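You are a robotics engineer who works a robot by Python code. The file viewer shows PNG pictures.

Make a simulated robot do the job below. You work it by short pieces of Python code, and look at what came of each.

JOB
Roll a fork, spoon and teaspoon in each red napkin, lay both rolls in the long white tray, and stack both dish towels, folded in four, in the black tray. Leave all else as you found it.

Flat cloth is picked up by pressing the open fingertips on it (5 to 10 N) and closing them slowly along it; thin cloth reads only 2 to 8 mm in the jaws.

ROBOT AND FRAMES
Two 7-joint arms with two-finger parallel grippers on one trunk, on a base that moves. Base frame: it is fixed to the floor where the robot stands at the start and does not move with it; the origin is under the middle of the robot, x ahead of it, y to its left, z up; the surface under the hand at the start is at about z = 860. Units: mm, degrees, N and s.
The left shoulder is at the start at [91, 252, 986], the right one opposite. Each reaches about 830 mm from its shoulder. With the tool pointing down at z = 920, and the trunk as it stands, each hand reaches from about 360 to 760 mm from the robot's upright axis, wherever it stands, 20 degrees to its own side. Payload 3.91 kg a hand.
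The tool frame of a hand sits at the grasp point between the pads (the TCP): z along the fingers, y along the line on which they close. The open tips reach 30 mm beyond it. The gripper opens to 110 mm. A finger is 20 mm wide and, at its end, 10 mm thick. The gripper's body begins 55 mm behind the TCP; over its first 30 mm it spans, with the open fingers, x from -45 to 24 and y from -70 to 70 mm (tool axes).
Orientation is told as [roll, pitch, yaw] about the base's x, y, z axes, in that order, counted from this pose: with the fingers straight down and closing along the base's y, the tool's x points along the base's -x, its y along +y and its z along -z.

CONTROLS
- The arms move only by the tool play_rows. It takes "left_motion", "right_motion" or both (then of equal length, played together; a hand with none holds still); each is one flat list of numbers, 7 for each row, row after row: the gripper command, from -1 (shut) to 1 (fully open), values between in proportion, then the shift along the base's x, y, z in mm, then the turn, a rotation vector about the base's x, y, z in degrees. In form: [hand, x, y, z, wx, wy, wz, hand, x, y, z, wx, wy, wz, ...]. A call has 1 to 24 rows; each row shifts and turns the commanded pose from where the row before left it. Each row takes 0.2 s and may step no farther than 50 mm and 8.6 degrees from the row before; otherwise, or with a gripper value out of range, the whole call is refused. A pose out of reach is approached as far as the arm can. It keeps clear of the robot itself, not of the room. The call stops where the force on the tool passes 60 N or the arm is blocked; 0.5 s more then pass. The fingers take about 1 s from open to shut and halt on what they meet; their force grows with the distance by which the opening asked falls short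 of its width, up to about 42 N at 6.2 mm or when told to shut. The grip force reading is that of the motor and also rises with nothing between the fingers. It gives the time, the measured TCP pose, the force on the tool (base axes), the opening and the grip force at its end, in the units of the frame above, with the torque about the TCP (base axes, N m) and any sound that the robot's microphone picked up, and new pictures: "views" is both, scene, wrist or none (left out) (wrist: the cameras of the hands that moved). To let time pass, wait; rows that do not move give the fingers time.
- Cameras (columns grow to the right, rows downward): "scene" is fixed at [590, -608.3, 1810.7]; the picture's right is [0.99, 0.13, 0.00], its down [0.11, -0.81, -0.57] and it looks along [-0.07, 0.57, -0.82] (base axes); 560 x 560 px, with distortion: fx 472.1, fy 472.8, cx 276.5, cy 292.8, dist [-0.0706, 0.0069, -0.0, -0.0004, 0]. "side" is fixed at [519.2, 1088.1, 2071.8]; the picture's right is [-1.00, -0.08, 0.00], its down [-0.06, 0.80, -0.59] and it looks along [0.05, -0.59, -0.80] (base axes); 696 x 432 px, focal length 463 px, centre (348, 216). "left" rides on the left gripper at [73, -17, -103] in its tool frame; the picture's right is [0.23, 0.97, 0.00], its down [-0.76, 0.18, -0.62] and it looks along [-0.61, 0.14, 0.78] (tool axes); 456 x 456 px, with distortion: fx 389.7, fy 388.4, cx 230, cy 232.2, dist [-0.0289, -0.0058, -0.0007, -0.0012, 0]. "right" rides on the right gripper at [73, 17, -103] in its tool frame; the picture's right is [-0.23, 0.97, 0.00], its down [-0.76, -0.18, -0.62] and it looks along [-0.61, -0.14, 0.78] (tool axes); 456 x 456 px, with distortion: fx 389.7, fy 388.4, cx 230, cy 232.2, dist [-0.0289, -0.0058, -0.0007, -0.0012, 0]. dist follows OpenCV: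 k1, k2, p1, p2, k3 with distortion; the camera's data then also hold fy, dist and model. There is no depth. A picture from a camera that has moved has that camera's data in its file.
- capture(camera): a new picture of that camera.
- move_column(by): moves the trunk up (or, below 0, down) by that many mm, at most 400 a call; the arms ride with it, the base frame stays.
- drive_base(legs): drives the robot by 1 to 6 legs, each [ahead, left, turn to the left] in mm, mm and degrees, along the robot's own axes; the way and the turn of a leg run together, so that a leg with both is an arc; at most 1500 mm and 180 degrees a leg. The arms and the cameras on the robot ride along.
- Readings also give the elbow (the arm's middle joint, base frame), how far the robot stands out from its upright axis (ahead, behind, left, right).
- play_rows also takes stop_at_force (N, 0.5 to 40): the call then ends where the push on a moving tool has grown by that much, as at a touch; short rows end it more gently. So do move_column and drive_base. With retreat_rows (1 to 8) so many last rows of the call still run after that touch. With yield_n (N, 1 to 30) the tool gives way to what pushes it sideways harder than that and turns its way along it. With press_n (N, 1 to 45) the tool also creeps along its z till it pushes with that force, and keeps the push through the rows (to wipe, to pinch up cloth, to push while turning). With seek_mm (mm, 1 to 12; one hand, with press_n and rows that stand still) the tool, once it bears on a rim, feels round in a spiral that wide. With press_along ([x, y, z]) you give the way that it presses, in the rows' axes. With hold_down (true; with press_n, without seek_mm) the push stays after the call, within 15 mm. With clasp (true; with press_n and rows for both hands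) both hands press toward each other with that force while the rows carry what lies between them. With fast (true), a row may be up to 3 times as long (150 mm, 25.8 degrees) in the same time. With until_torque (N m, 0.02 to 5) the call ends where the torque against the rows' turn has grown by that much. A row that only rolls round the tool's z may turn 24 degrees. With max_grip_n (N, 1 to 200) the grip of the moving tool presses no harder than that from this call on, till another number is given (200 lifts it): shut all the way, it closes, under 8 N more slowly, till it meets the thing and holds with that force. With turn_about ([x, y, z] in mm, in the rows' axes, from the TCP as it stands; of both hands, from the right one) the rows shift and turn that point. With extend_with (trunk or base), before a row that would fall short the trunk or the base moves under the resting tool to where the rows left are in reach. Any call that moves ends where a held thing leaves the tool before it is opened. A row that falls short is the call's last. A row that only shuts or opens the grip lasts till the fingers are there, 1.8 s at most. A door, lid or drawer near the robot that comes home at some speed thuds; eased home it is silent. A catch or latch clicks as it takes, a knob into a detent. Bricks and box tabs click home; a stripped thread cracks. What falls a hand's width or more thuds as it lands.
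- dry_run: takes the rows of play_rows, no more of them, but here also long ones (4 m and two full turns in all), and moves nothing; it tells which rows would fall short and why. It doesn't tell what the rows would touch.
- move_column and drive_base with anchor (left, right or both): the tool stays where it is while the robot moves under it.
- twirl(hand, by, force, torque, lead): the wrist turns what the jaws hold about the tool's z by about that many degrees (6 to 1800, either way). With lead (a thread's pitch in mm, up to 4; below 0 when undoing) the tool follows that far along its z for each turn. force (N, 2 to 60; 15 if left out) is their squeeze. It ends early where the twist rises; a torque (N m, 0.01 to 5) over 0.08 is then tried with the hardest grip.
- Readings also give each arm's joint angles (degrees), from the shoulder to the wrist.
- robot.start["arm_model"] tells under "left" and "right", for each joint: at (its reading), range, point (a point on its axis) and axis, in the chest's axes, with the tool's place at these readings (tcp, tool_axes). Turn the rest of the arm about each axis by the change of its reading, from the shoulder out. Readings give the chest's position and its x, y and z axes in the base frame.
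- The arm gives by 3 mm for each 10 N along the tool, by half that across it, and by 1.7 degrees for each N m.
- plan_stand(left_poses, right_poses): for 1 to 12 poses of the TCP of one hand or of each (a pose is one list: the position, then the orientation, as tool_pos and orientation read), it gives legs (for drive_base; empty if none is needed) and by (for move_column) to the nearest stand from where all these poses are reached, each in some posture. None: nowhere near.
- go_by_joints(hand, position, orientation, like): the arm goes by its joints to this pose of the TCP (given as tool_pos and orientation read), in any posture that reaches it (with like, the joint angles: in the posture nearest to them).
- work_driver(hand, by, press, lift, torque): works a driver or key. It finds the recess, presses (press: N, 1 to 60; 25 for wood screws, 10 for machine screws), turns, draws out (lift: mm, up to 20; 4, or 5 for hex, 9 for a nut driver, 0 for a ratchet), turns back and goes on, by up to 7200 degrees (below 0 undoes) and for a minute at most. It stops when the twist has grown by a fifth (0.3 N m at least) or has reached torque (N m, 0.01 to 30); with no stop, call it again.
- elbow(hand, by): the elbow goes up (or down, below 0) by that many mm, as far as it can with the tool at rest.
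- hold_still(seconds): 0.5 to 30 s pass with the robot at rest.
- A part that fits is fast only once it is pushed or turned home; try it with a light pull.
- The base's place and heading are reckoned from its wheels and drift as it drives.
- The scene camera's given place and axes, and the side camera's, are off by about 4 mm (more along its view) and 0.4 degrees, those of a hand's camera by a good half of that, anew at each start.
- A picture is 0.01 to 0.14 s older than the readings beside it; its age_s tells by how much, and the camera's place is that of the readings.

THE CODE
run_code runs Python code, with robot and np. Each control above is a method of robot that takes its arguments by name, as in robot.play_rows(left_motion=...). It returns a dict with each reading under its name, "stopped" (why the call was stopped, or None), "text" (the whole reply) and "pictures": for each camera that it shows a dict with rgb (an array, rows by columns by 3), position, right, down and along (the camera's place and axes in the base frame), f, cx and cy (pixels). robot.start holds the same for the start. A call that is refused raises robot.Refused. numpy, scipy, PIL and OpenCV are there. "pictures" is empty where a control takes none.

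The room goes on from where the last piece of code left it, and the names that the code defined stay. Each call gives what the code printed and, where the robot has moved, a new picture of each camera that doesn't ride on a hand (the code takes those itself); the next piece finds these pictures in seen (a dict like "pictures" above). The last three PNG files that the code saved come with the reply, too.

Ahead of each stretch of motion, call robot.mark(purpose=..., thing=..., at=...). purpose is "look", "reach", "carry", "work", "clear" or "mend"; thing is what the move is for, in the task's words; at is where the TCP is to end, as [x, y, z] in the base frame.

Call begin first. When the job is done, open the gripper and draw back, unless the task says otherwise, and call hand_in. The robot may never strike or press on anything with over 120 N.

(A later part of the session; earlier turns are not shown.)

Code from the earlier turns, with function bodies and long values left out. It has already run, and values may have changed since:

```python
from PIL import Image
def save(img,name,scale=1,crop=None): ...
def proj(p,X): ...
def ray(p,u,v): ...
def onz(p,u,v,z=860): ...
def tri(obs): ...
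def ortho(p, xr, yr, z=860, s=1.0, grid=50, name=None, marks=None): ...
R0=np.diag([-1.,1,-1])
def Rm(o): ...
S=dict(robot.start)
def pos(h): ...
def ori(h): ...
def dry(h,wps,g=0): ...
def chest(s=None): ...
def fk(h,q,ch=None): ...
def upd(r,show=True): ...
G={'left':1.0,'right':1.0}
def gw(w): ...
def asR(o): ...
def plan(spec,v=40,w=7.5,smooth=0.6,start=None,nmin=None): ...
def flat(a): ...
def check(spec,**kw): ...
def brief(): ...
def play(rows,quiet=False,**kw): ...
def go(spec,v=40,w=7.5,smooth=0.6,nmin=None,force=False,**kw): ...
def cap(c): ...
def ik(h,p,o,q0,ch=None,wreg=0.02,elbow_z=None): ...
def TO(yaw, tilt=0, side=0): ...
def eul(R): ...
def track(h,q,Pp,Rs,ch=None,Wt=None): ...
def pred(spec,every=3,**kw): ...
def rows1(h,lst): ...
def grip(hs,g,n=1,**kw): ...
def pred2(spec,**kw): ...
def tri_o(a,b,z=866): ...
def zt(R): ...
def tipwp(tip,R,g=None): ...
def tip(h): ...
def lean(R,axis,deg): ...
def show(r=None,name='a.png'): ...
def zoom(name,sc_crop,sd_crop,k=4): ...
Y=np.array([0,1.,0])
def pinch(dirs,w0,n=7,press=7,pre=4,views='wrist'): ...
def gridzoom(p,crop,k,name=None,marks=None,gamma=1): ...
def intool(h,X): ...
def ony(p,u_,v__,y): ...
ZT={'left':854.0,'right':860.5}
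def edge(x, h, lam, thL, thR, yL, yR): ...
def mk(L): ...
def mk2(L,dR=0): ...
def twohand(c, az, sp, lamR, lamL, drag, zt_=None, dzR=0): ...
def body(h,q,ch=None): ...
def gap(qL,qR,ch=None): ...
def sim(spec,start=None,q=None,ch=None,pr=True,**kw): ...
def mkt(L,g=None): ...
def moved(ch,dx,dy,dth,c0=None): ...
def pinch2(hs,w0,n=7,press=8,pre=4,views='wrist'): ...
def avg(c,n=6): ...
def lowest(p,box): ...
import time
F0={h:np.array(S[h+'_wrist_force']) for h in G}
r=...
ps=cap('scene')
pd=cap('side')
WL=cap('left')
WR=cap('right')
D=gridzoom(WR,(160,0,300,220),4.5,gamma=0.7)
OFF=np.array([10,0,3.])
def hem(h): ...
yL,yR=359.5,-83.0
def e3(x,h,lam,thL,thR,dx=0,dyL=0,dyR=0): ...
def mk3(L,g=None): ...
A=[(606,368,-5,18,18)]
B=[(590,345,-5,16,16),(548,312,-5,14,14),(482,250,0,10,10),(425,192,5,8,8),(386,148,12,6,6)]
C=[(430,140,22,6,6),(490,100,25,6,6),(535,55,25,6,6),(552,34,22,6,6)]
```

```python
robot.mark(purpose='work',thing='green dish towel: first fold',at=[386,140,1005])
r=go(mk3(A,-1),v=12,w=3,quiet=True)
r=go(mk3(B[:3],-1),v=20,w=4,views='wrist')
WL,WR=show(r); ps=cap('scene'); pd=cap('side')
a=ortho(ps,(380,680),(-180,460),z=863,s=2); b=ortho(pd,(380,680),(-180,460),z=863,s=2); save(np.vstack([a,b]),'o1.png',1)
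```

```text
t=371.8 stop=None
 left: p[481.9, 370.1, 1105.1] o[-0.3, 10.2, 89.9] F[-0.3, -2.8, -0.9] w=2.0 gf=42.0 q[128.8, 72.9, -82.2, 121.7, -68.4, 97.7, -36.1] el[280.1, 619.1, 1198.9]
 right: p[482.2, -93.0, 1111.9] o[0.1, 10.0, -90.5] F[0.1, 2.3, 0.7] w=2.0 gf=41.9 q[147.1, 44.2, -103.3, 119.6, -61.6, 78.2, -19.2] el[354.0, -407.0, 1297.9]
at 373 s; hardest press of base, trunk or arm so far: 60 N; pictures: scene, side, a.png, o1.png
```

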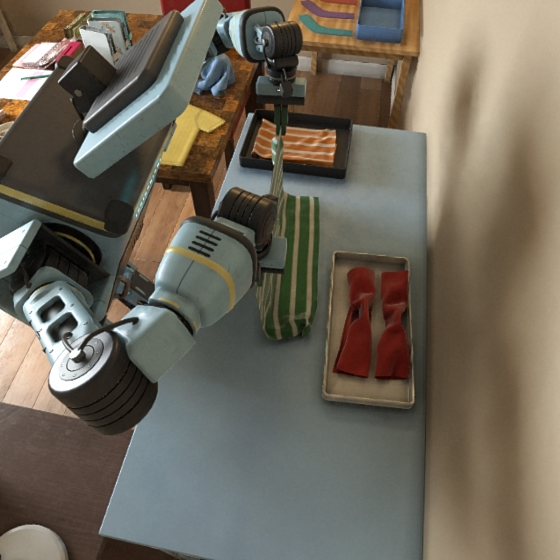

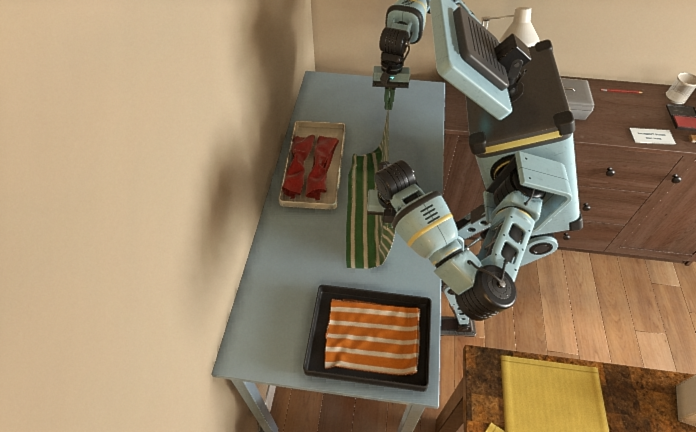

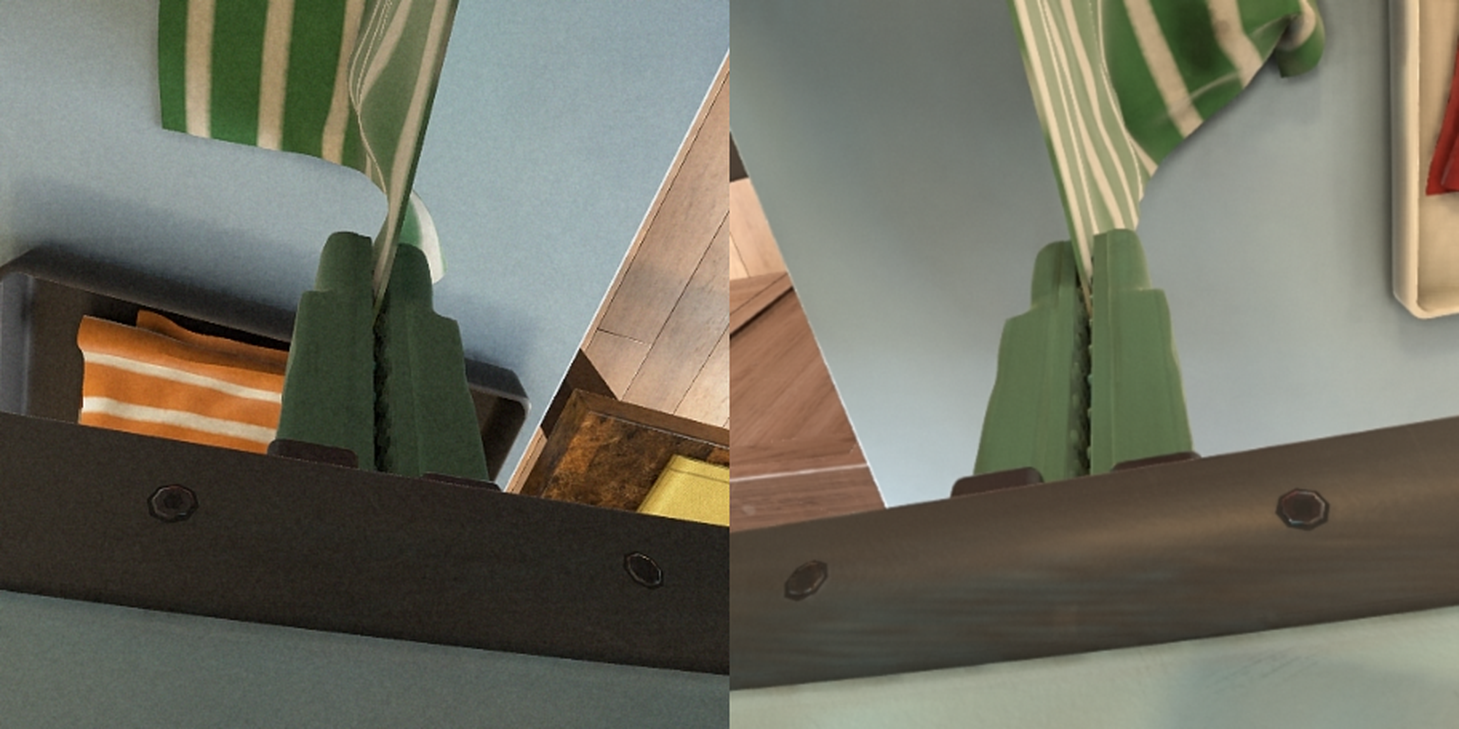

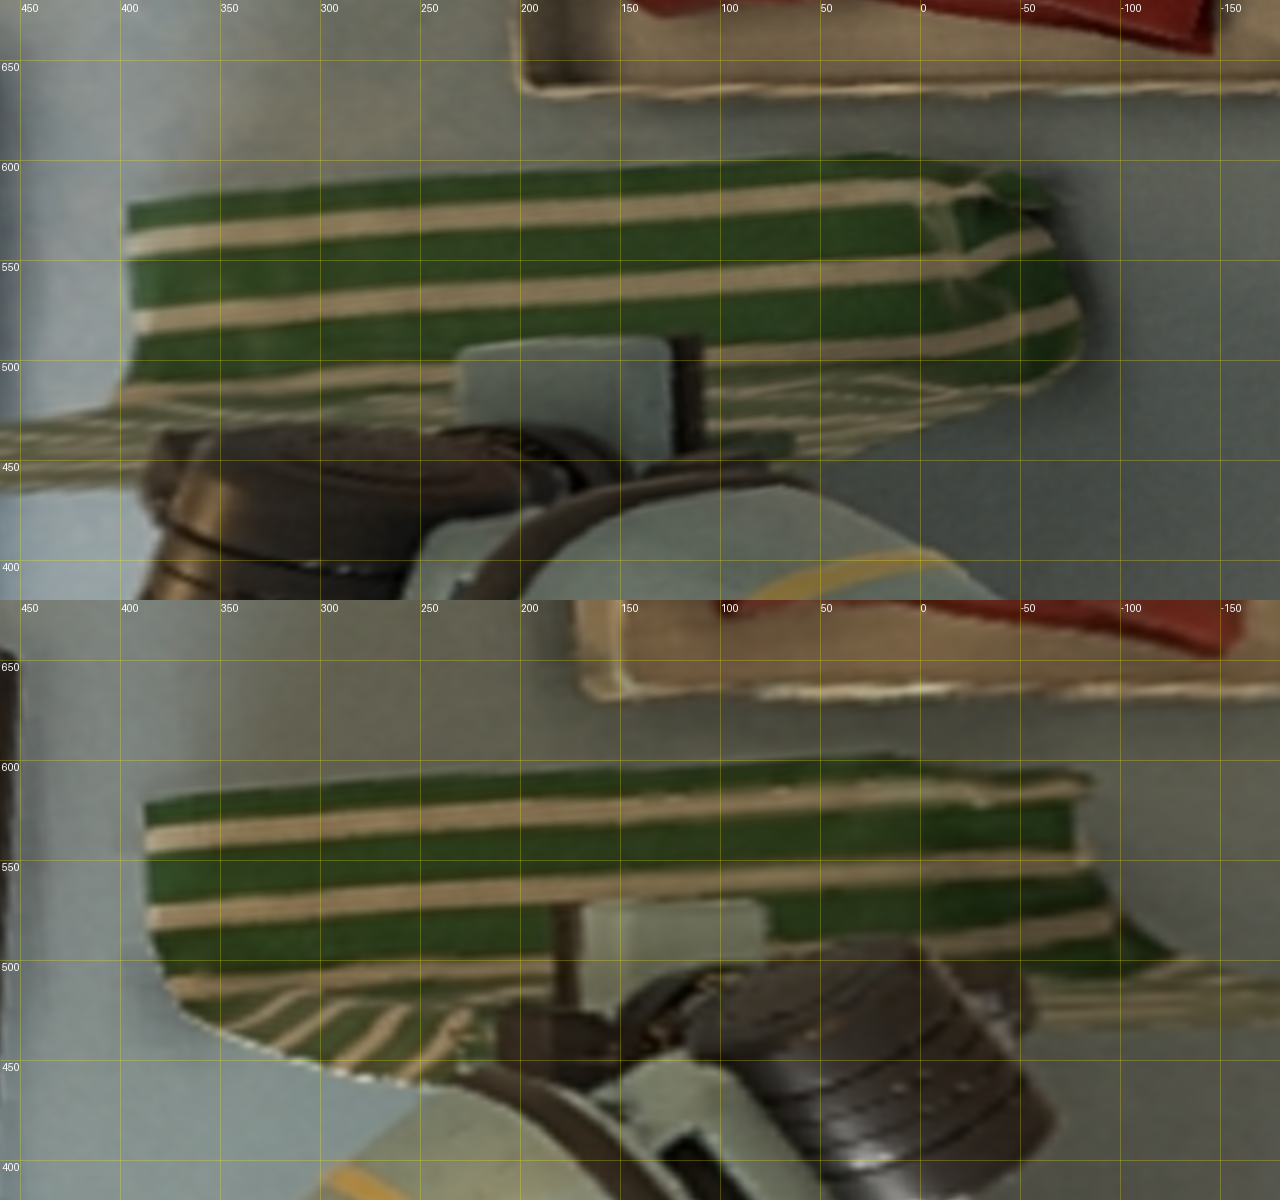

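```python
A=gridzoom(WR,(220,0,400,130),6,gamma=0.7); B=gridzoom(ps,(255,295,325,347),15,gamma=0.6); Image.fromarray(np.hstack([A[:780],B[:780]])).save('g1.png')
print(tri([(WR,352,47),(ps,309,330)]))
```

```text
(array([582.71370149, -71.33356083, 898.52879774]), [9.955821336906379, 9.955821336906375])
at 373 s; hardest press of base, trunk or arm so far: 60 N; pictures: none, as the robot has not moved
```

```python
A=gridzoom(WR,(220,0,400,130),6,gamma=0.7); B=gridzoom(ps,(255,295,325,347),15,gamma=0.6); Image.fromarray(np.hstack([A[:779],B[:779]])).save('g4.png')
```

```text
at 373 s; hardest press of base, trunk or arm so far: 60 N; pictures: none, as the robot has not moved
```

```python
import os
print(os.getcwd(), [(f,os.path.getsize(f)) for f in os.listdir('.') if f.endswith('.png')])
print(A.shape,B.shape)
```

```text
/workdir/runs/start0 [('g3.png', 314759), ('a.png', 1095560), ('g4.png', 598521), ('c.png', 473325), ('s.png', 1019791), ('o1.png', 921015), ('d.png', 1191782), ('z.png', 753606), ('o2.png', 21513), ('g2.png', 667448), ('g1.png', 598708), ('b.png', 688007)]
(780, 1080, 3) (780, 1050, 3)
at 373 s; hardest press of base, trunk or arm so far: 60 N; pictures: none, as the robot has not moved
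```

View /workdir/runs/start0/g4.png

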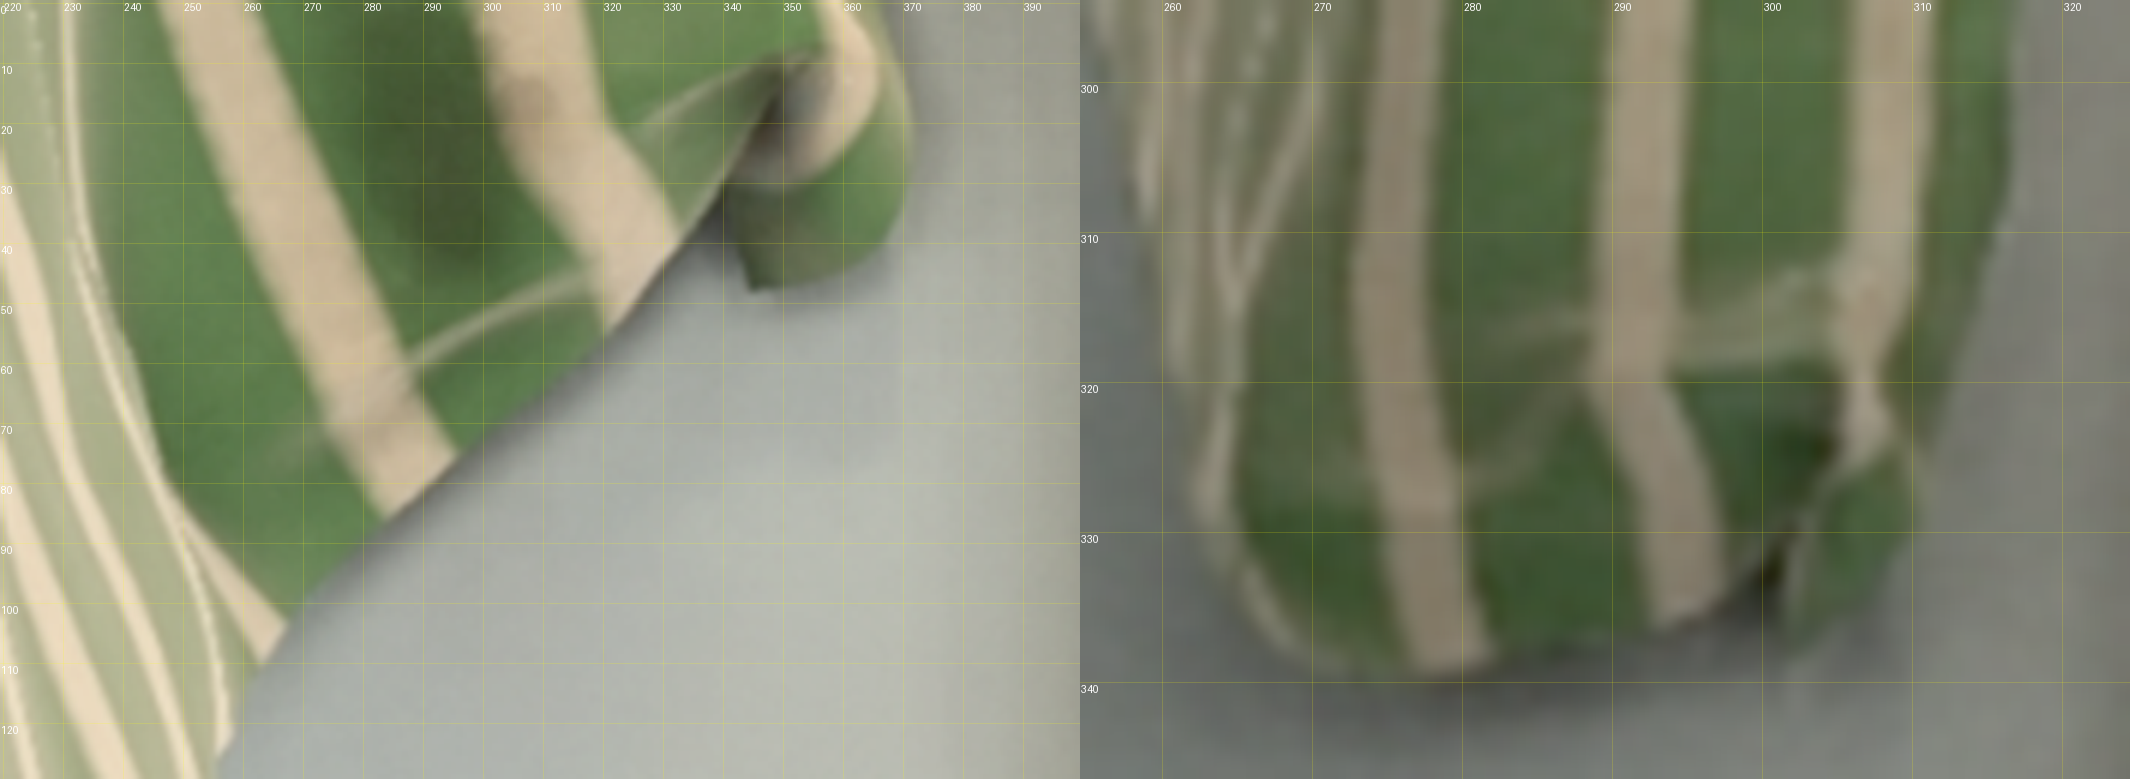

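```python
yL,yR=359.0,-82.5
spec=mk3([(435,252,5,10,10),(388,245,10,10,10)],-1); sim(spec,v=18)
r=go(spec,v=18,w=4,views='wrist')
WL,WR=show(r); ps=cap('scene'); pd=cap('side')
a=ortho(ps,(340,640),(-180,460),z=863,s=2); b=ortho(pd,(340,640),(-180,460),z=863,s=2); save(np.vstack([a,b]),'o1.png',1)
```

```text
left margins [ 40.  67.  65.  10.  96.  13. 136.] end [130.  80. -81. 134. -56. 102. -28.] el [ 240.  634. 1191.] minelz 1191 err 0.3
  right margins [ 21.  67.  44.  12. 102.  36. 153.] end [ 149.   48. -101.  132.  -51.   78.  -11.] el [ 337. -423. 1298.] minelz 1298 err 0.2
  gap min 291 end 291 rows 6
t=374.5 stop=None
 left: p[387.9, 368.8, 1100.1] o[9.8, 9.8, 91.6] F[-0.9, -2.5, -0.8] w=2.0 gf=42.1 q[129.0, 80.4, -79.4, 133.8, -56.5, 102.3, -27.9] el[239.9, 634.0, 1189.9]
 right: p[387.9, -93.7, 1107.0] o[-9.8, 10.1, -91.6] F[0.0, 1.4, 0.8] w=2.0 gf=42.7 q[149.9, 48.2, -102.0, 132.2, -51.0, 77.7, -11.9] el[335.0, -424.0, 1299.8]
at 375 s; hardest press of base, trunk or arm so far: 60 N; pictures: scene, side, a.png, o1.png
```

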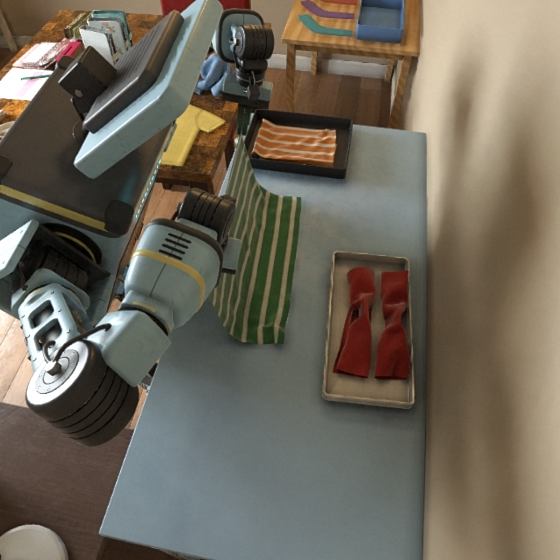

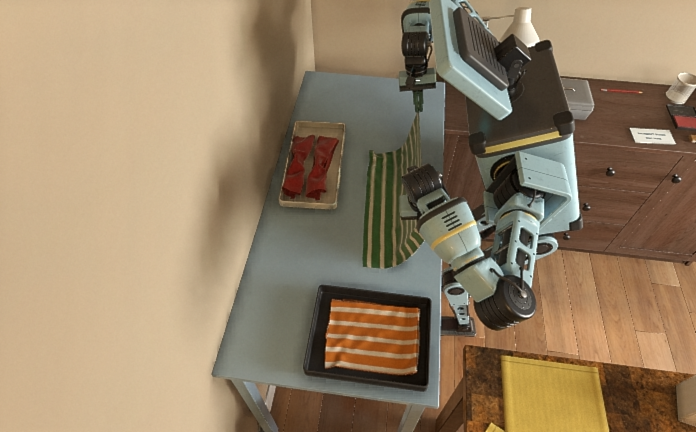

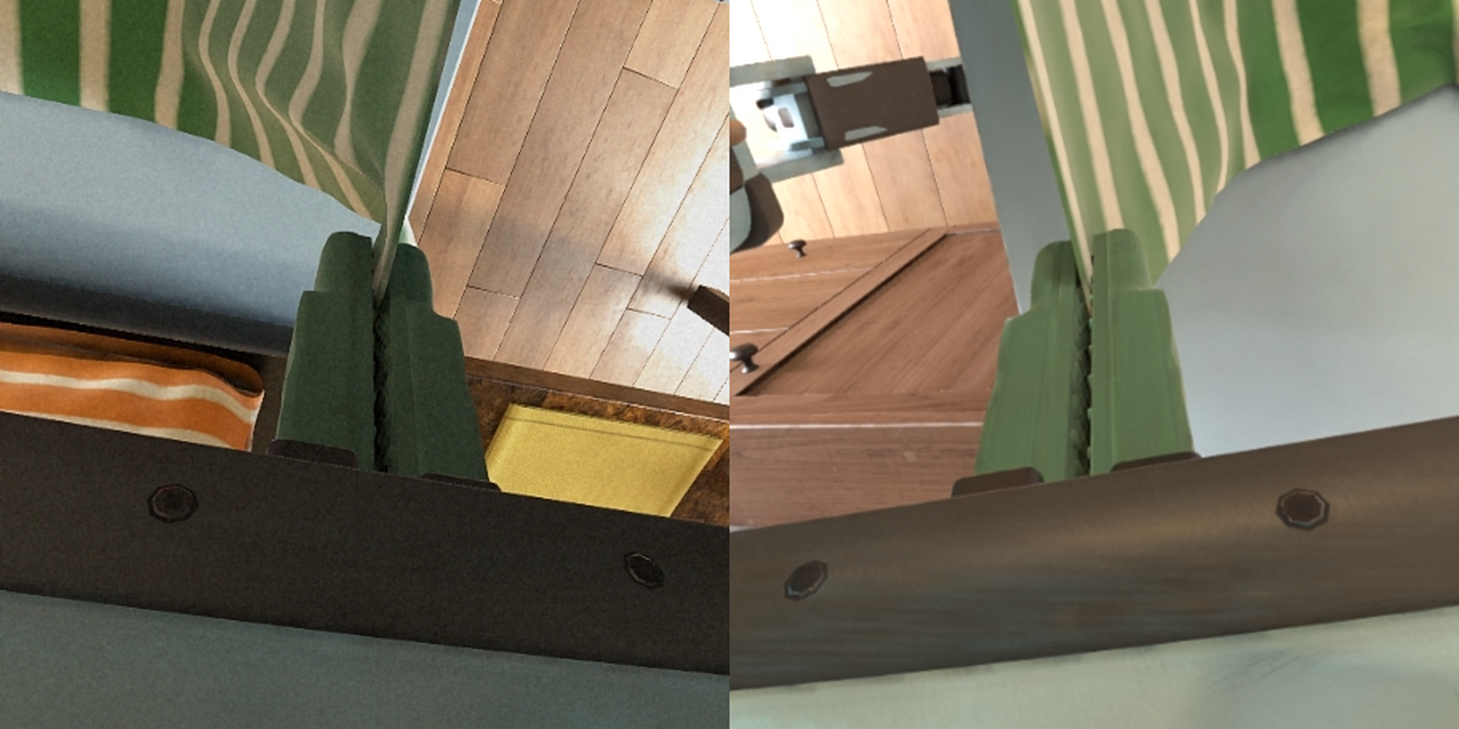

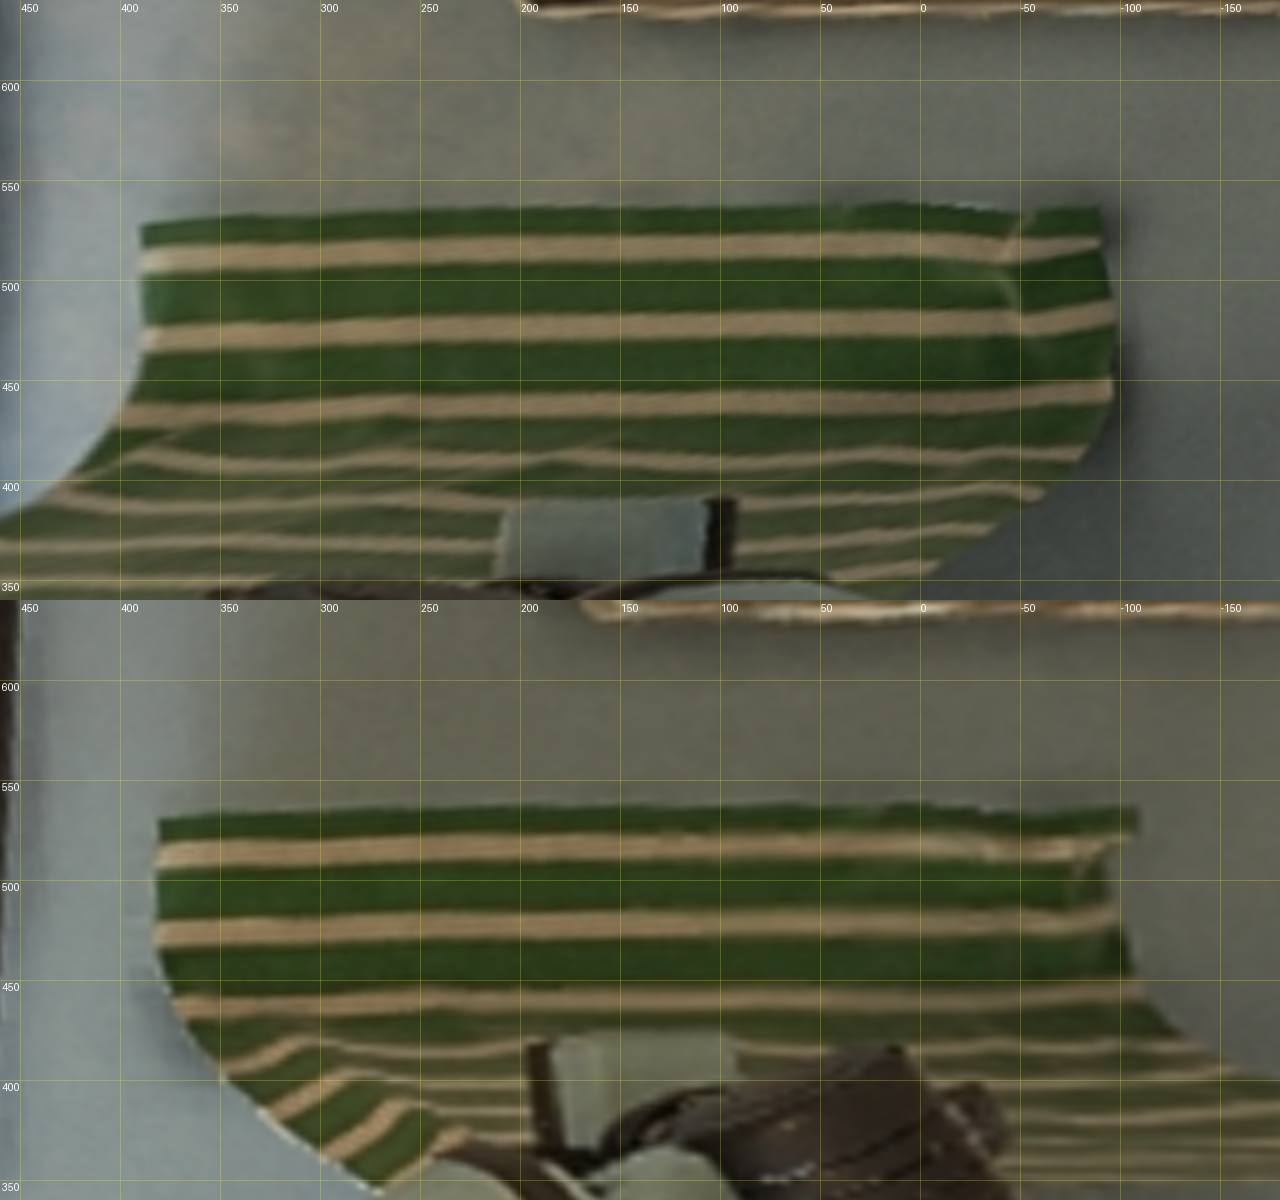

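```python
spec=mk3([(380,190,14,8,8),(378,152,16,8,8),(415,138,22,8,8,2),(465,103,25,8,8,3),(502,58,25,8,8,4)],-1); sim(spec,v=18)
robot.mark(purpose='work',thing='green dish towel: first fold',at=[520,140,890])
r=go(spec,v=18,w=4,views='wrist')
WL,WR=show(r); ps=cap('scene'); pd=cap('side')
a=ortho(ps,(320,620),(-180,460),z=863,s=2); b=ortho(pd,(320,620),(-180,460),z=863,s=2); save(np.vstack([a,b]),'o1.png',1)
```

```text
left margins [ 41.  66.  51.   7.  92.  13. 126.] end [108.  61. -96. 103. -72.  93. -46.] el [ 345.  585. 1140.] minelz 1140 err 0.3
  right margins [ 20.  57.  32.   9. 104.  37. 138.] end [ 123.   34. -115.  100.  -59.   76.  -34.] el [ 425. -360. 1196.] minelz 1196 err 0.3
  gap min 282 end 282 rows 15
t=378.5 stop=None
 left: p[503.3, 369.9, 913.8] o[25.4, 6.8, 93.2] F[-1.1, -2.5, -1.3] w=2.0 gf=41.5 q[110.0, 60.6, -98.2, 102.9, -71.8, 92.0, -45.8] el[346.8, 583.8, 1145.0]
 right: p[507.6, -92.7, 919.0] o[-25.3, 7.2, -93.1] F[-0.5, 1.2, 1.1] w=2.0 gf=42.2 q[122.7, 33.6, -114.4, 99.4, -59.2, 76.1, -34.4] el[425.9, -359.9, 1194.9]
at 379 s; hardest press of base, trunk or arm so far: 60 N; pictures: scene, side, a.png, o1.png
```

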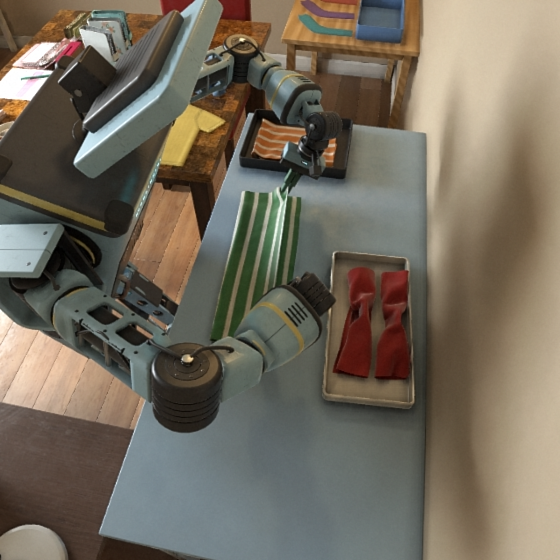

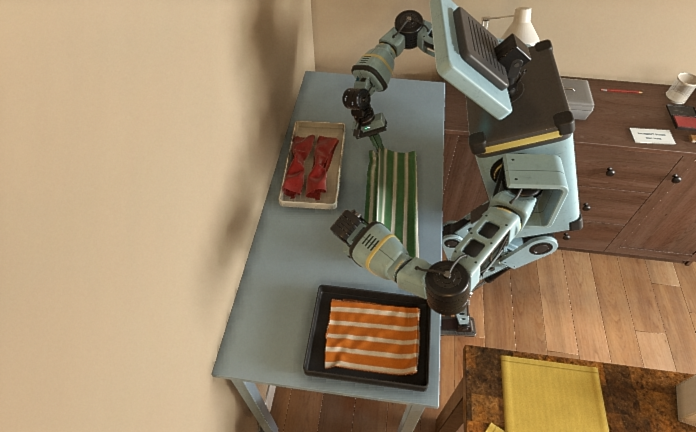

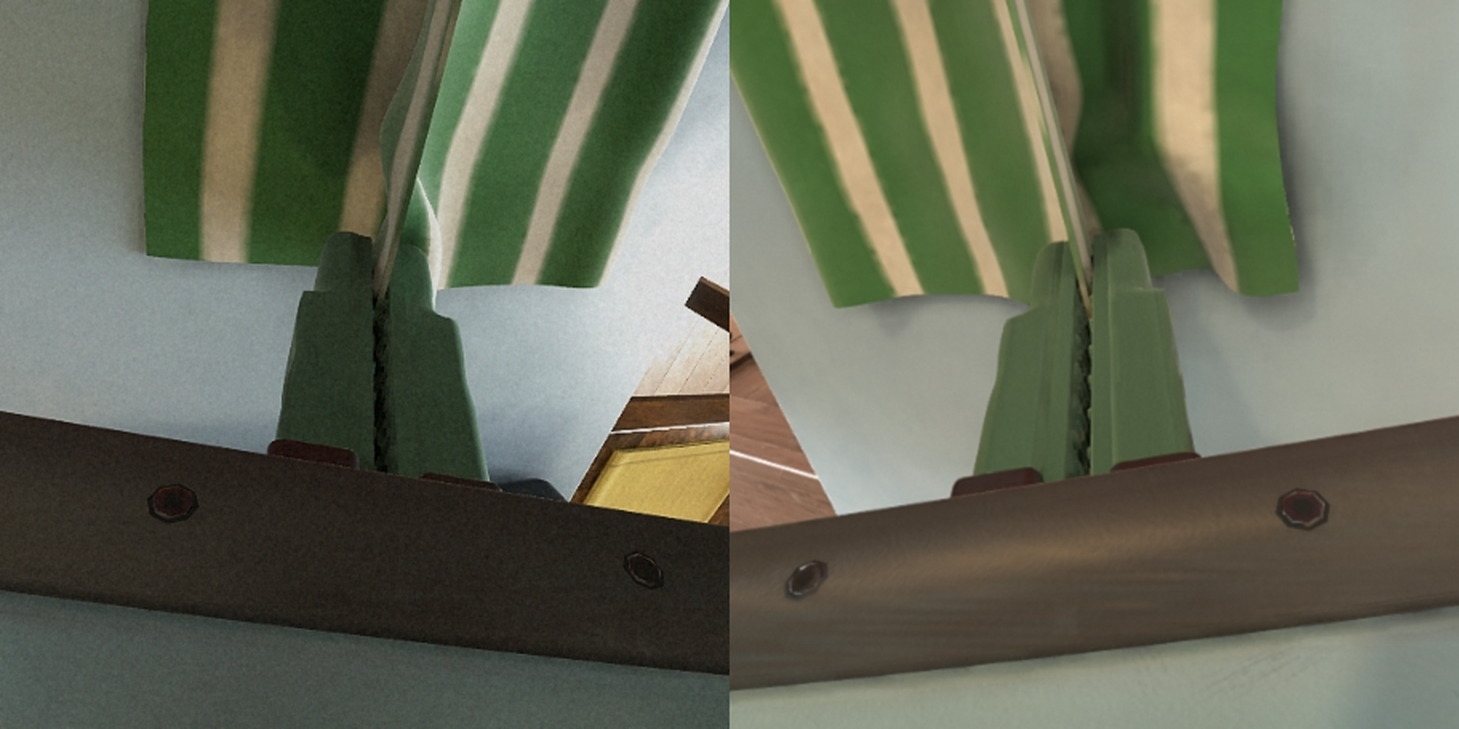

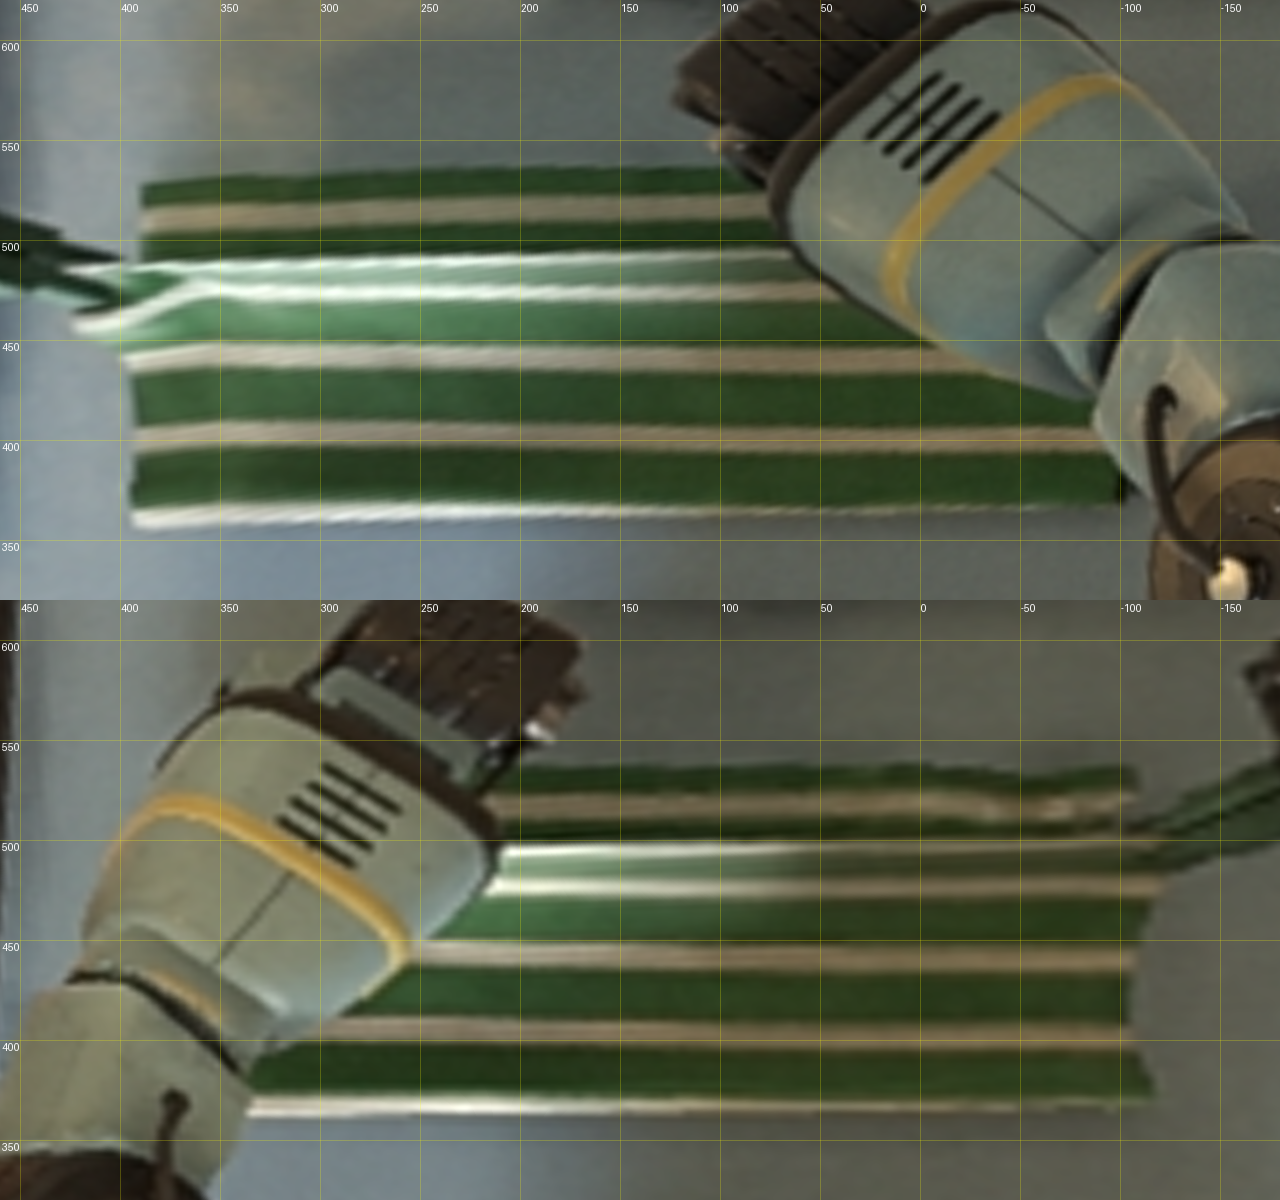

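```python
r=go(mk3([(517,37,25,8,8,4)],-1),v=12,quiet=False)
robot.mark(purpose='clear',thing='green dish towel',at=[540,140,980])
r=play({h:np.array([[gw(20),0,0,0,0,0,0]]*2,float) for h in G},quiet=True)
spec=mk3([(538,52,25,8,8,4),(535,130,12,6,6,4)],gw(30))
r=go(spec,v=[14,30],w=5,views='wrist')
WL,WR=show(r); ps=cap('scene'); pd=cap('side')
a=ortho(ps,(320,620),(-180,460),z=866,s=2); b=ortho(pd,(320,620),(-180,460),z=866,s=2); save(np.vstack([a,b]),'o1.png',1)
```

```text
t=379.6 stop=None
 left: p[517.0, 369.2, 892.3] o[25.2, 7.3, 93.7] F[-0.8, -2.1, -1.1] w=2.0 gf=41.9 q[107.6, 58.4, -98.4, 98.5, -72.8, 90.0, -48.1] el[356.1, 575.9, 1135.9]
 right: p[521.3, -92.7, 899.8] o[-25.3, 7.2, -93.2] F[-0.1, 0.6, 1.1] w=2.0 gf=42.6 q[120.1, 32.0, -114.5, 95.0, -60.0, 75.8, -36.9] el[431.1, -351.1, 1182.0]
{'left_mean force': [-0.69, -0.8, -1.04], 'right_mean force': [-0.19, -0.62, 0.94]}
t=382.0 stop=None
 left: p[535.8, 369.7, 986.2] o[12.3, 6.1, 91.3] F[-0.4, -0.2, -1.0] w=31.0 gf=0.0 q[118.1, 62.2, -93.8, 106.5, -75.2, 93.2, -43.4] el[340.1, 589.2, 1173.9]
 right: p[538.8, -92.5, 992.9] o[-12.1, 5.6, -91.2] F[-0.2, -0.4, 0.5] w=31.0 gf=0.1 q[132.6, 34.6, -111.9, 102.8, -63.6, 76.9, -30.2] el[413.0, -363.9, 1245.1]
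at 382 s; hardest press of base, trunk or arm so far: 60 N; pictures: scene, side, a.png, o1.png
```

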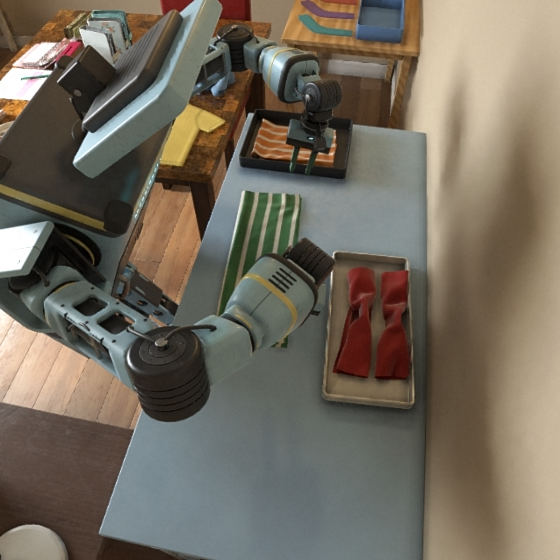

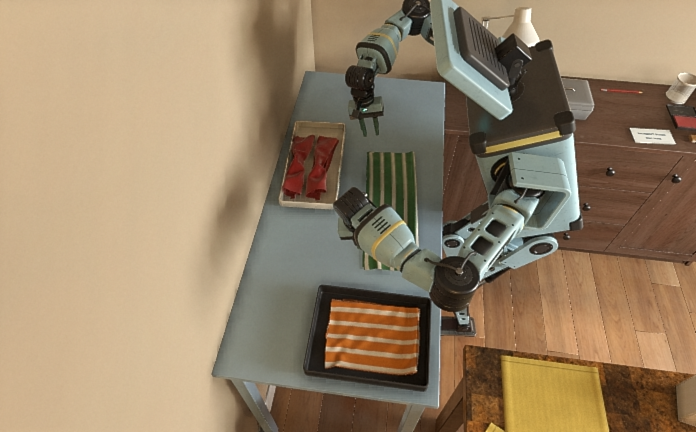

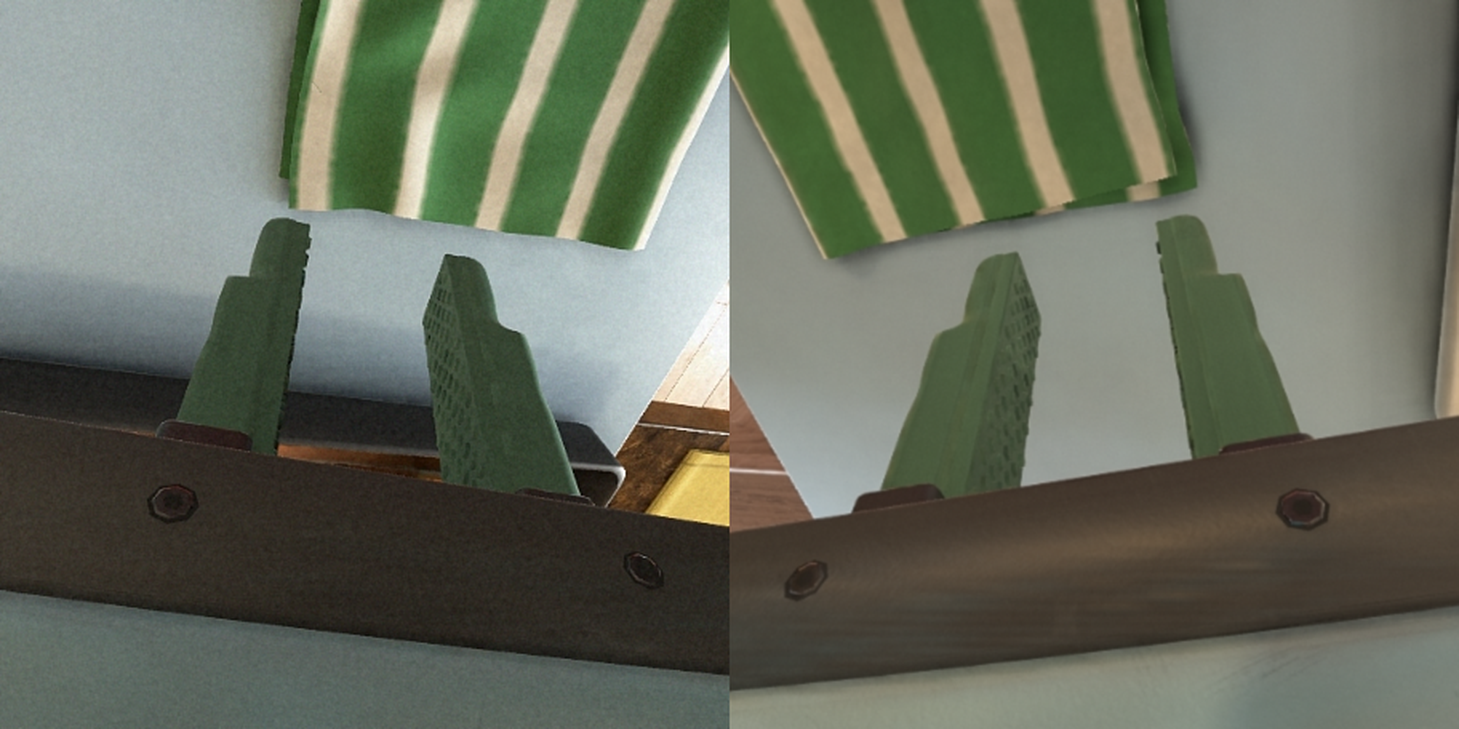

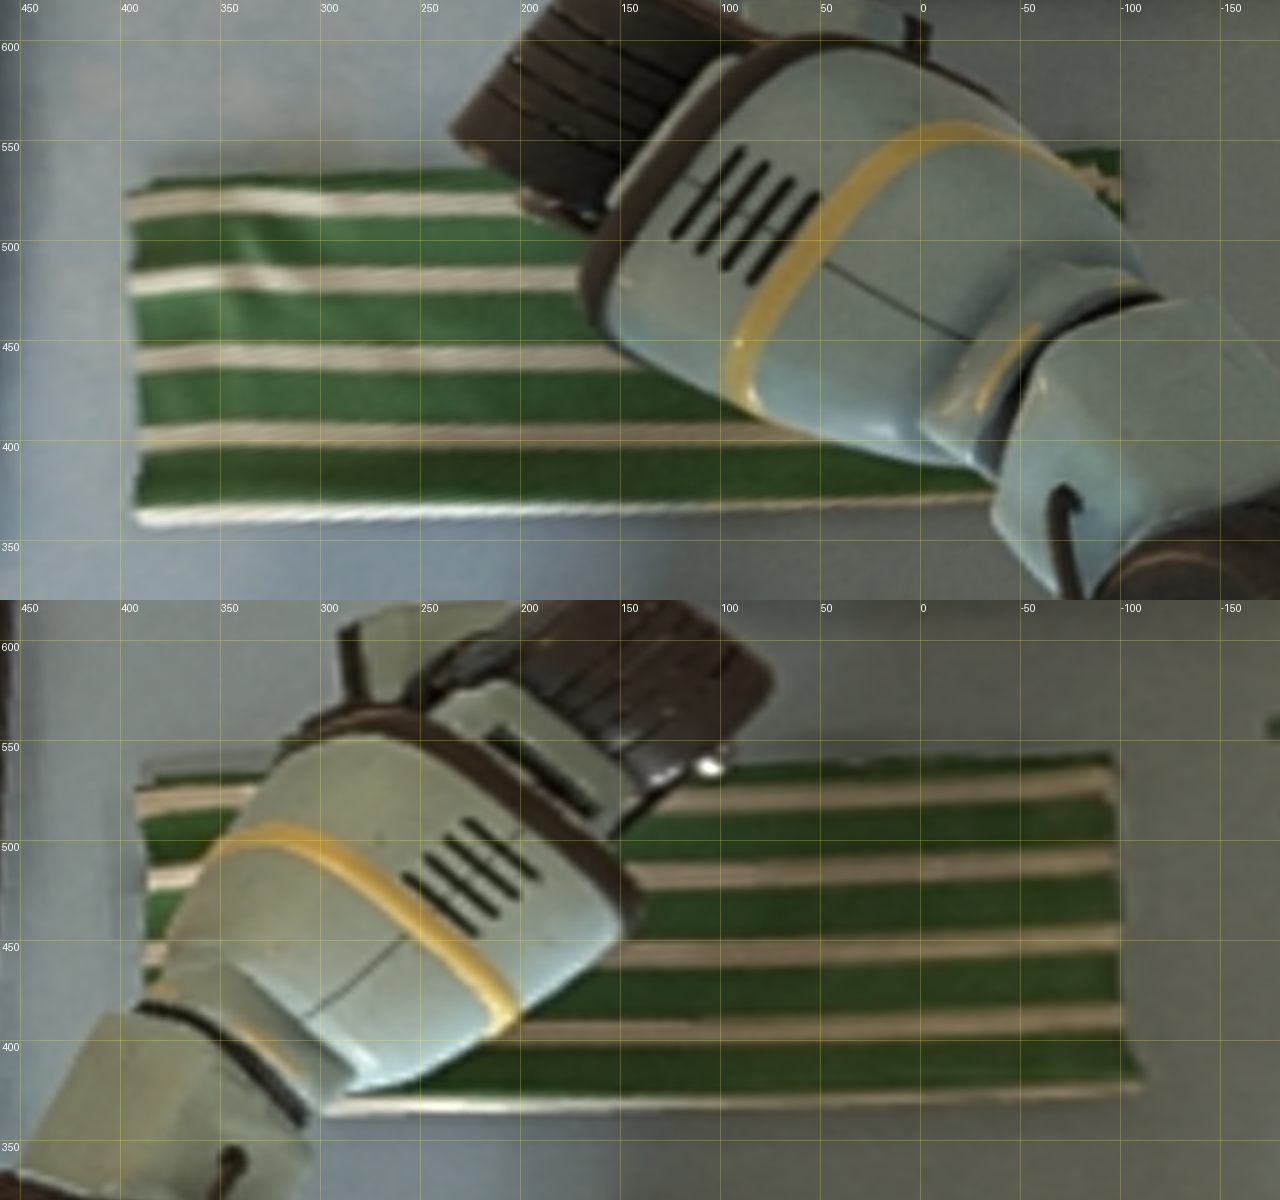

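```python
a=ortho(WL,(340,560),(290,430),z=857,s=4,grid=20); b=ortho(WR,(340,560),(-140,0),z=863.5,s=4,grid=20); save(np.hstack([a,b]),'o1.png',1)
```

```text
at 382 s; hardest press of base, trunk or arm so far: 60 N; pictures: o1.png
```

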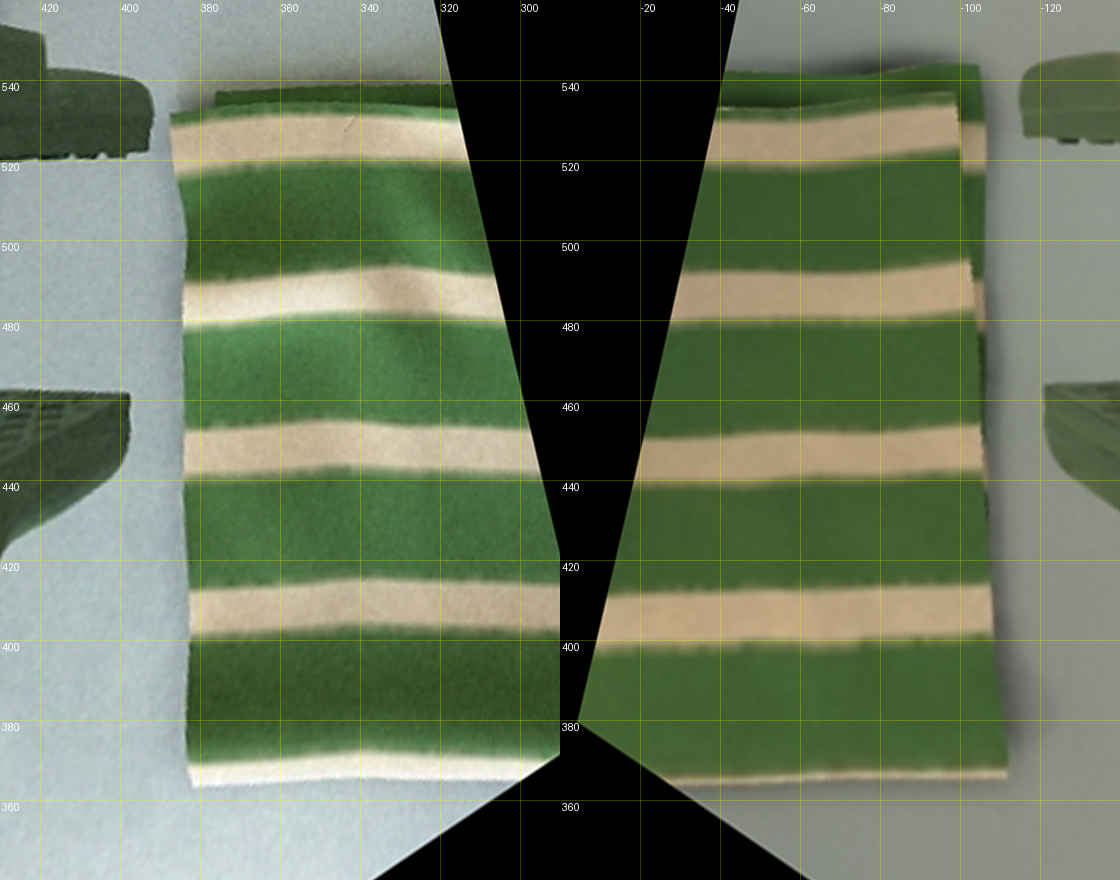

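```python
spec=mkt([((448,138,100),0.7,165,9,21,0),((446,138.3,50),0.7,121,9,21,0),((446,138.3,11),0.7,118,9,21,0)],gw(42))
spec['left'][-1]=(spec['left'][-1][0]+[0,0,1],)+spec['left'][-1][1:]; spec['right'][-1]=(spec['right'][-1][0]+[0,0,-1],)+spec['right'][-1][1:]
sim(spec,v=[40,30,18]); pred2(spec,v=[40,30,18])
robot.mark(purpose='reach',thing='green dish towel, middle of the folded strip',at=[446,138,895])
r=go(spec,v=[40,30,18],views='wrist')
WL,WR=show(r)
a=ortho(WL,(320,580),(20,260),z=858,s=2.5); b=ortho(WR,(320,580),(20,260),z=864,s=2.5); save(np.hstack([a,b]),'o1.png',1)
```

```text
left margins [ 49.  47.  41.  37.  89.  22. 102.] end [ 114.   24. -106.   96.  -71.   81.   70.] el [ 470.  414. 1156.] minelz 1156 err 0.2
  right margins [17.  4. 24. 21. 81. 38. 51.] end [ 146.  -19. -123.  114.  -83.   45.  121.] el [ 410.  -65. 1314.] minelz 1245 err 0.3
  gap min 39 end 40 rows 17
left az 18 56 lamp 739 minelz 1156 margins [ 49.  47.  41.  37.  89.  22. 102.] end [ 114.   24. -106.   96.  -71.   81.   70.] [ 470.  414. 1156.] maxerr 0.2
right az -32 25 lamp 236 minelz 1245 margins [17.  4. 24. 21. 81. 38. 51.] end [ 146.  -19. -123.  114.  -83.   45.  121.] [ 410.  -65. 1314.] maxerr 0.3
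t=386.8 stop=None
 left: p[515.1, 139.3, 893.8] o[0.2, -20.9, -179.8] F[-0.7, -0.1, -0.8] w=43.0 gf=0.1 q[114.3, 24.1, -106.0, 95.8, -71.1, 80.7, 69.2] el[470.0, 415.1, 1155.9]
 right: p[382.5, 137.3, 899.4] o[-0.1, 9.2, -179.0] F[-0.1, 0.1, 0.3] w=40.0 gf=0.1 q[119.6, -6.6, -107.3, 114.3, -100.8, 75.9, 120.4] el[466.9, -132.0, 1186.0]
at 387 s; hardest press of base, trunk or arm so far: 60 N; pictures: scene, side, a.png, o1.png
```

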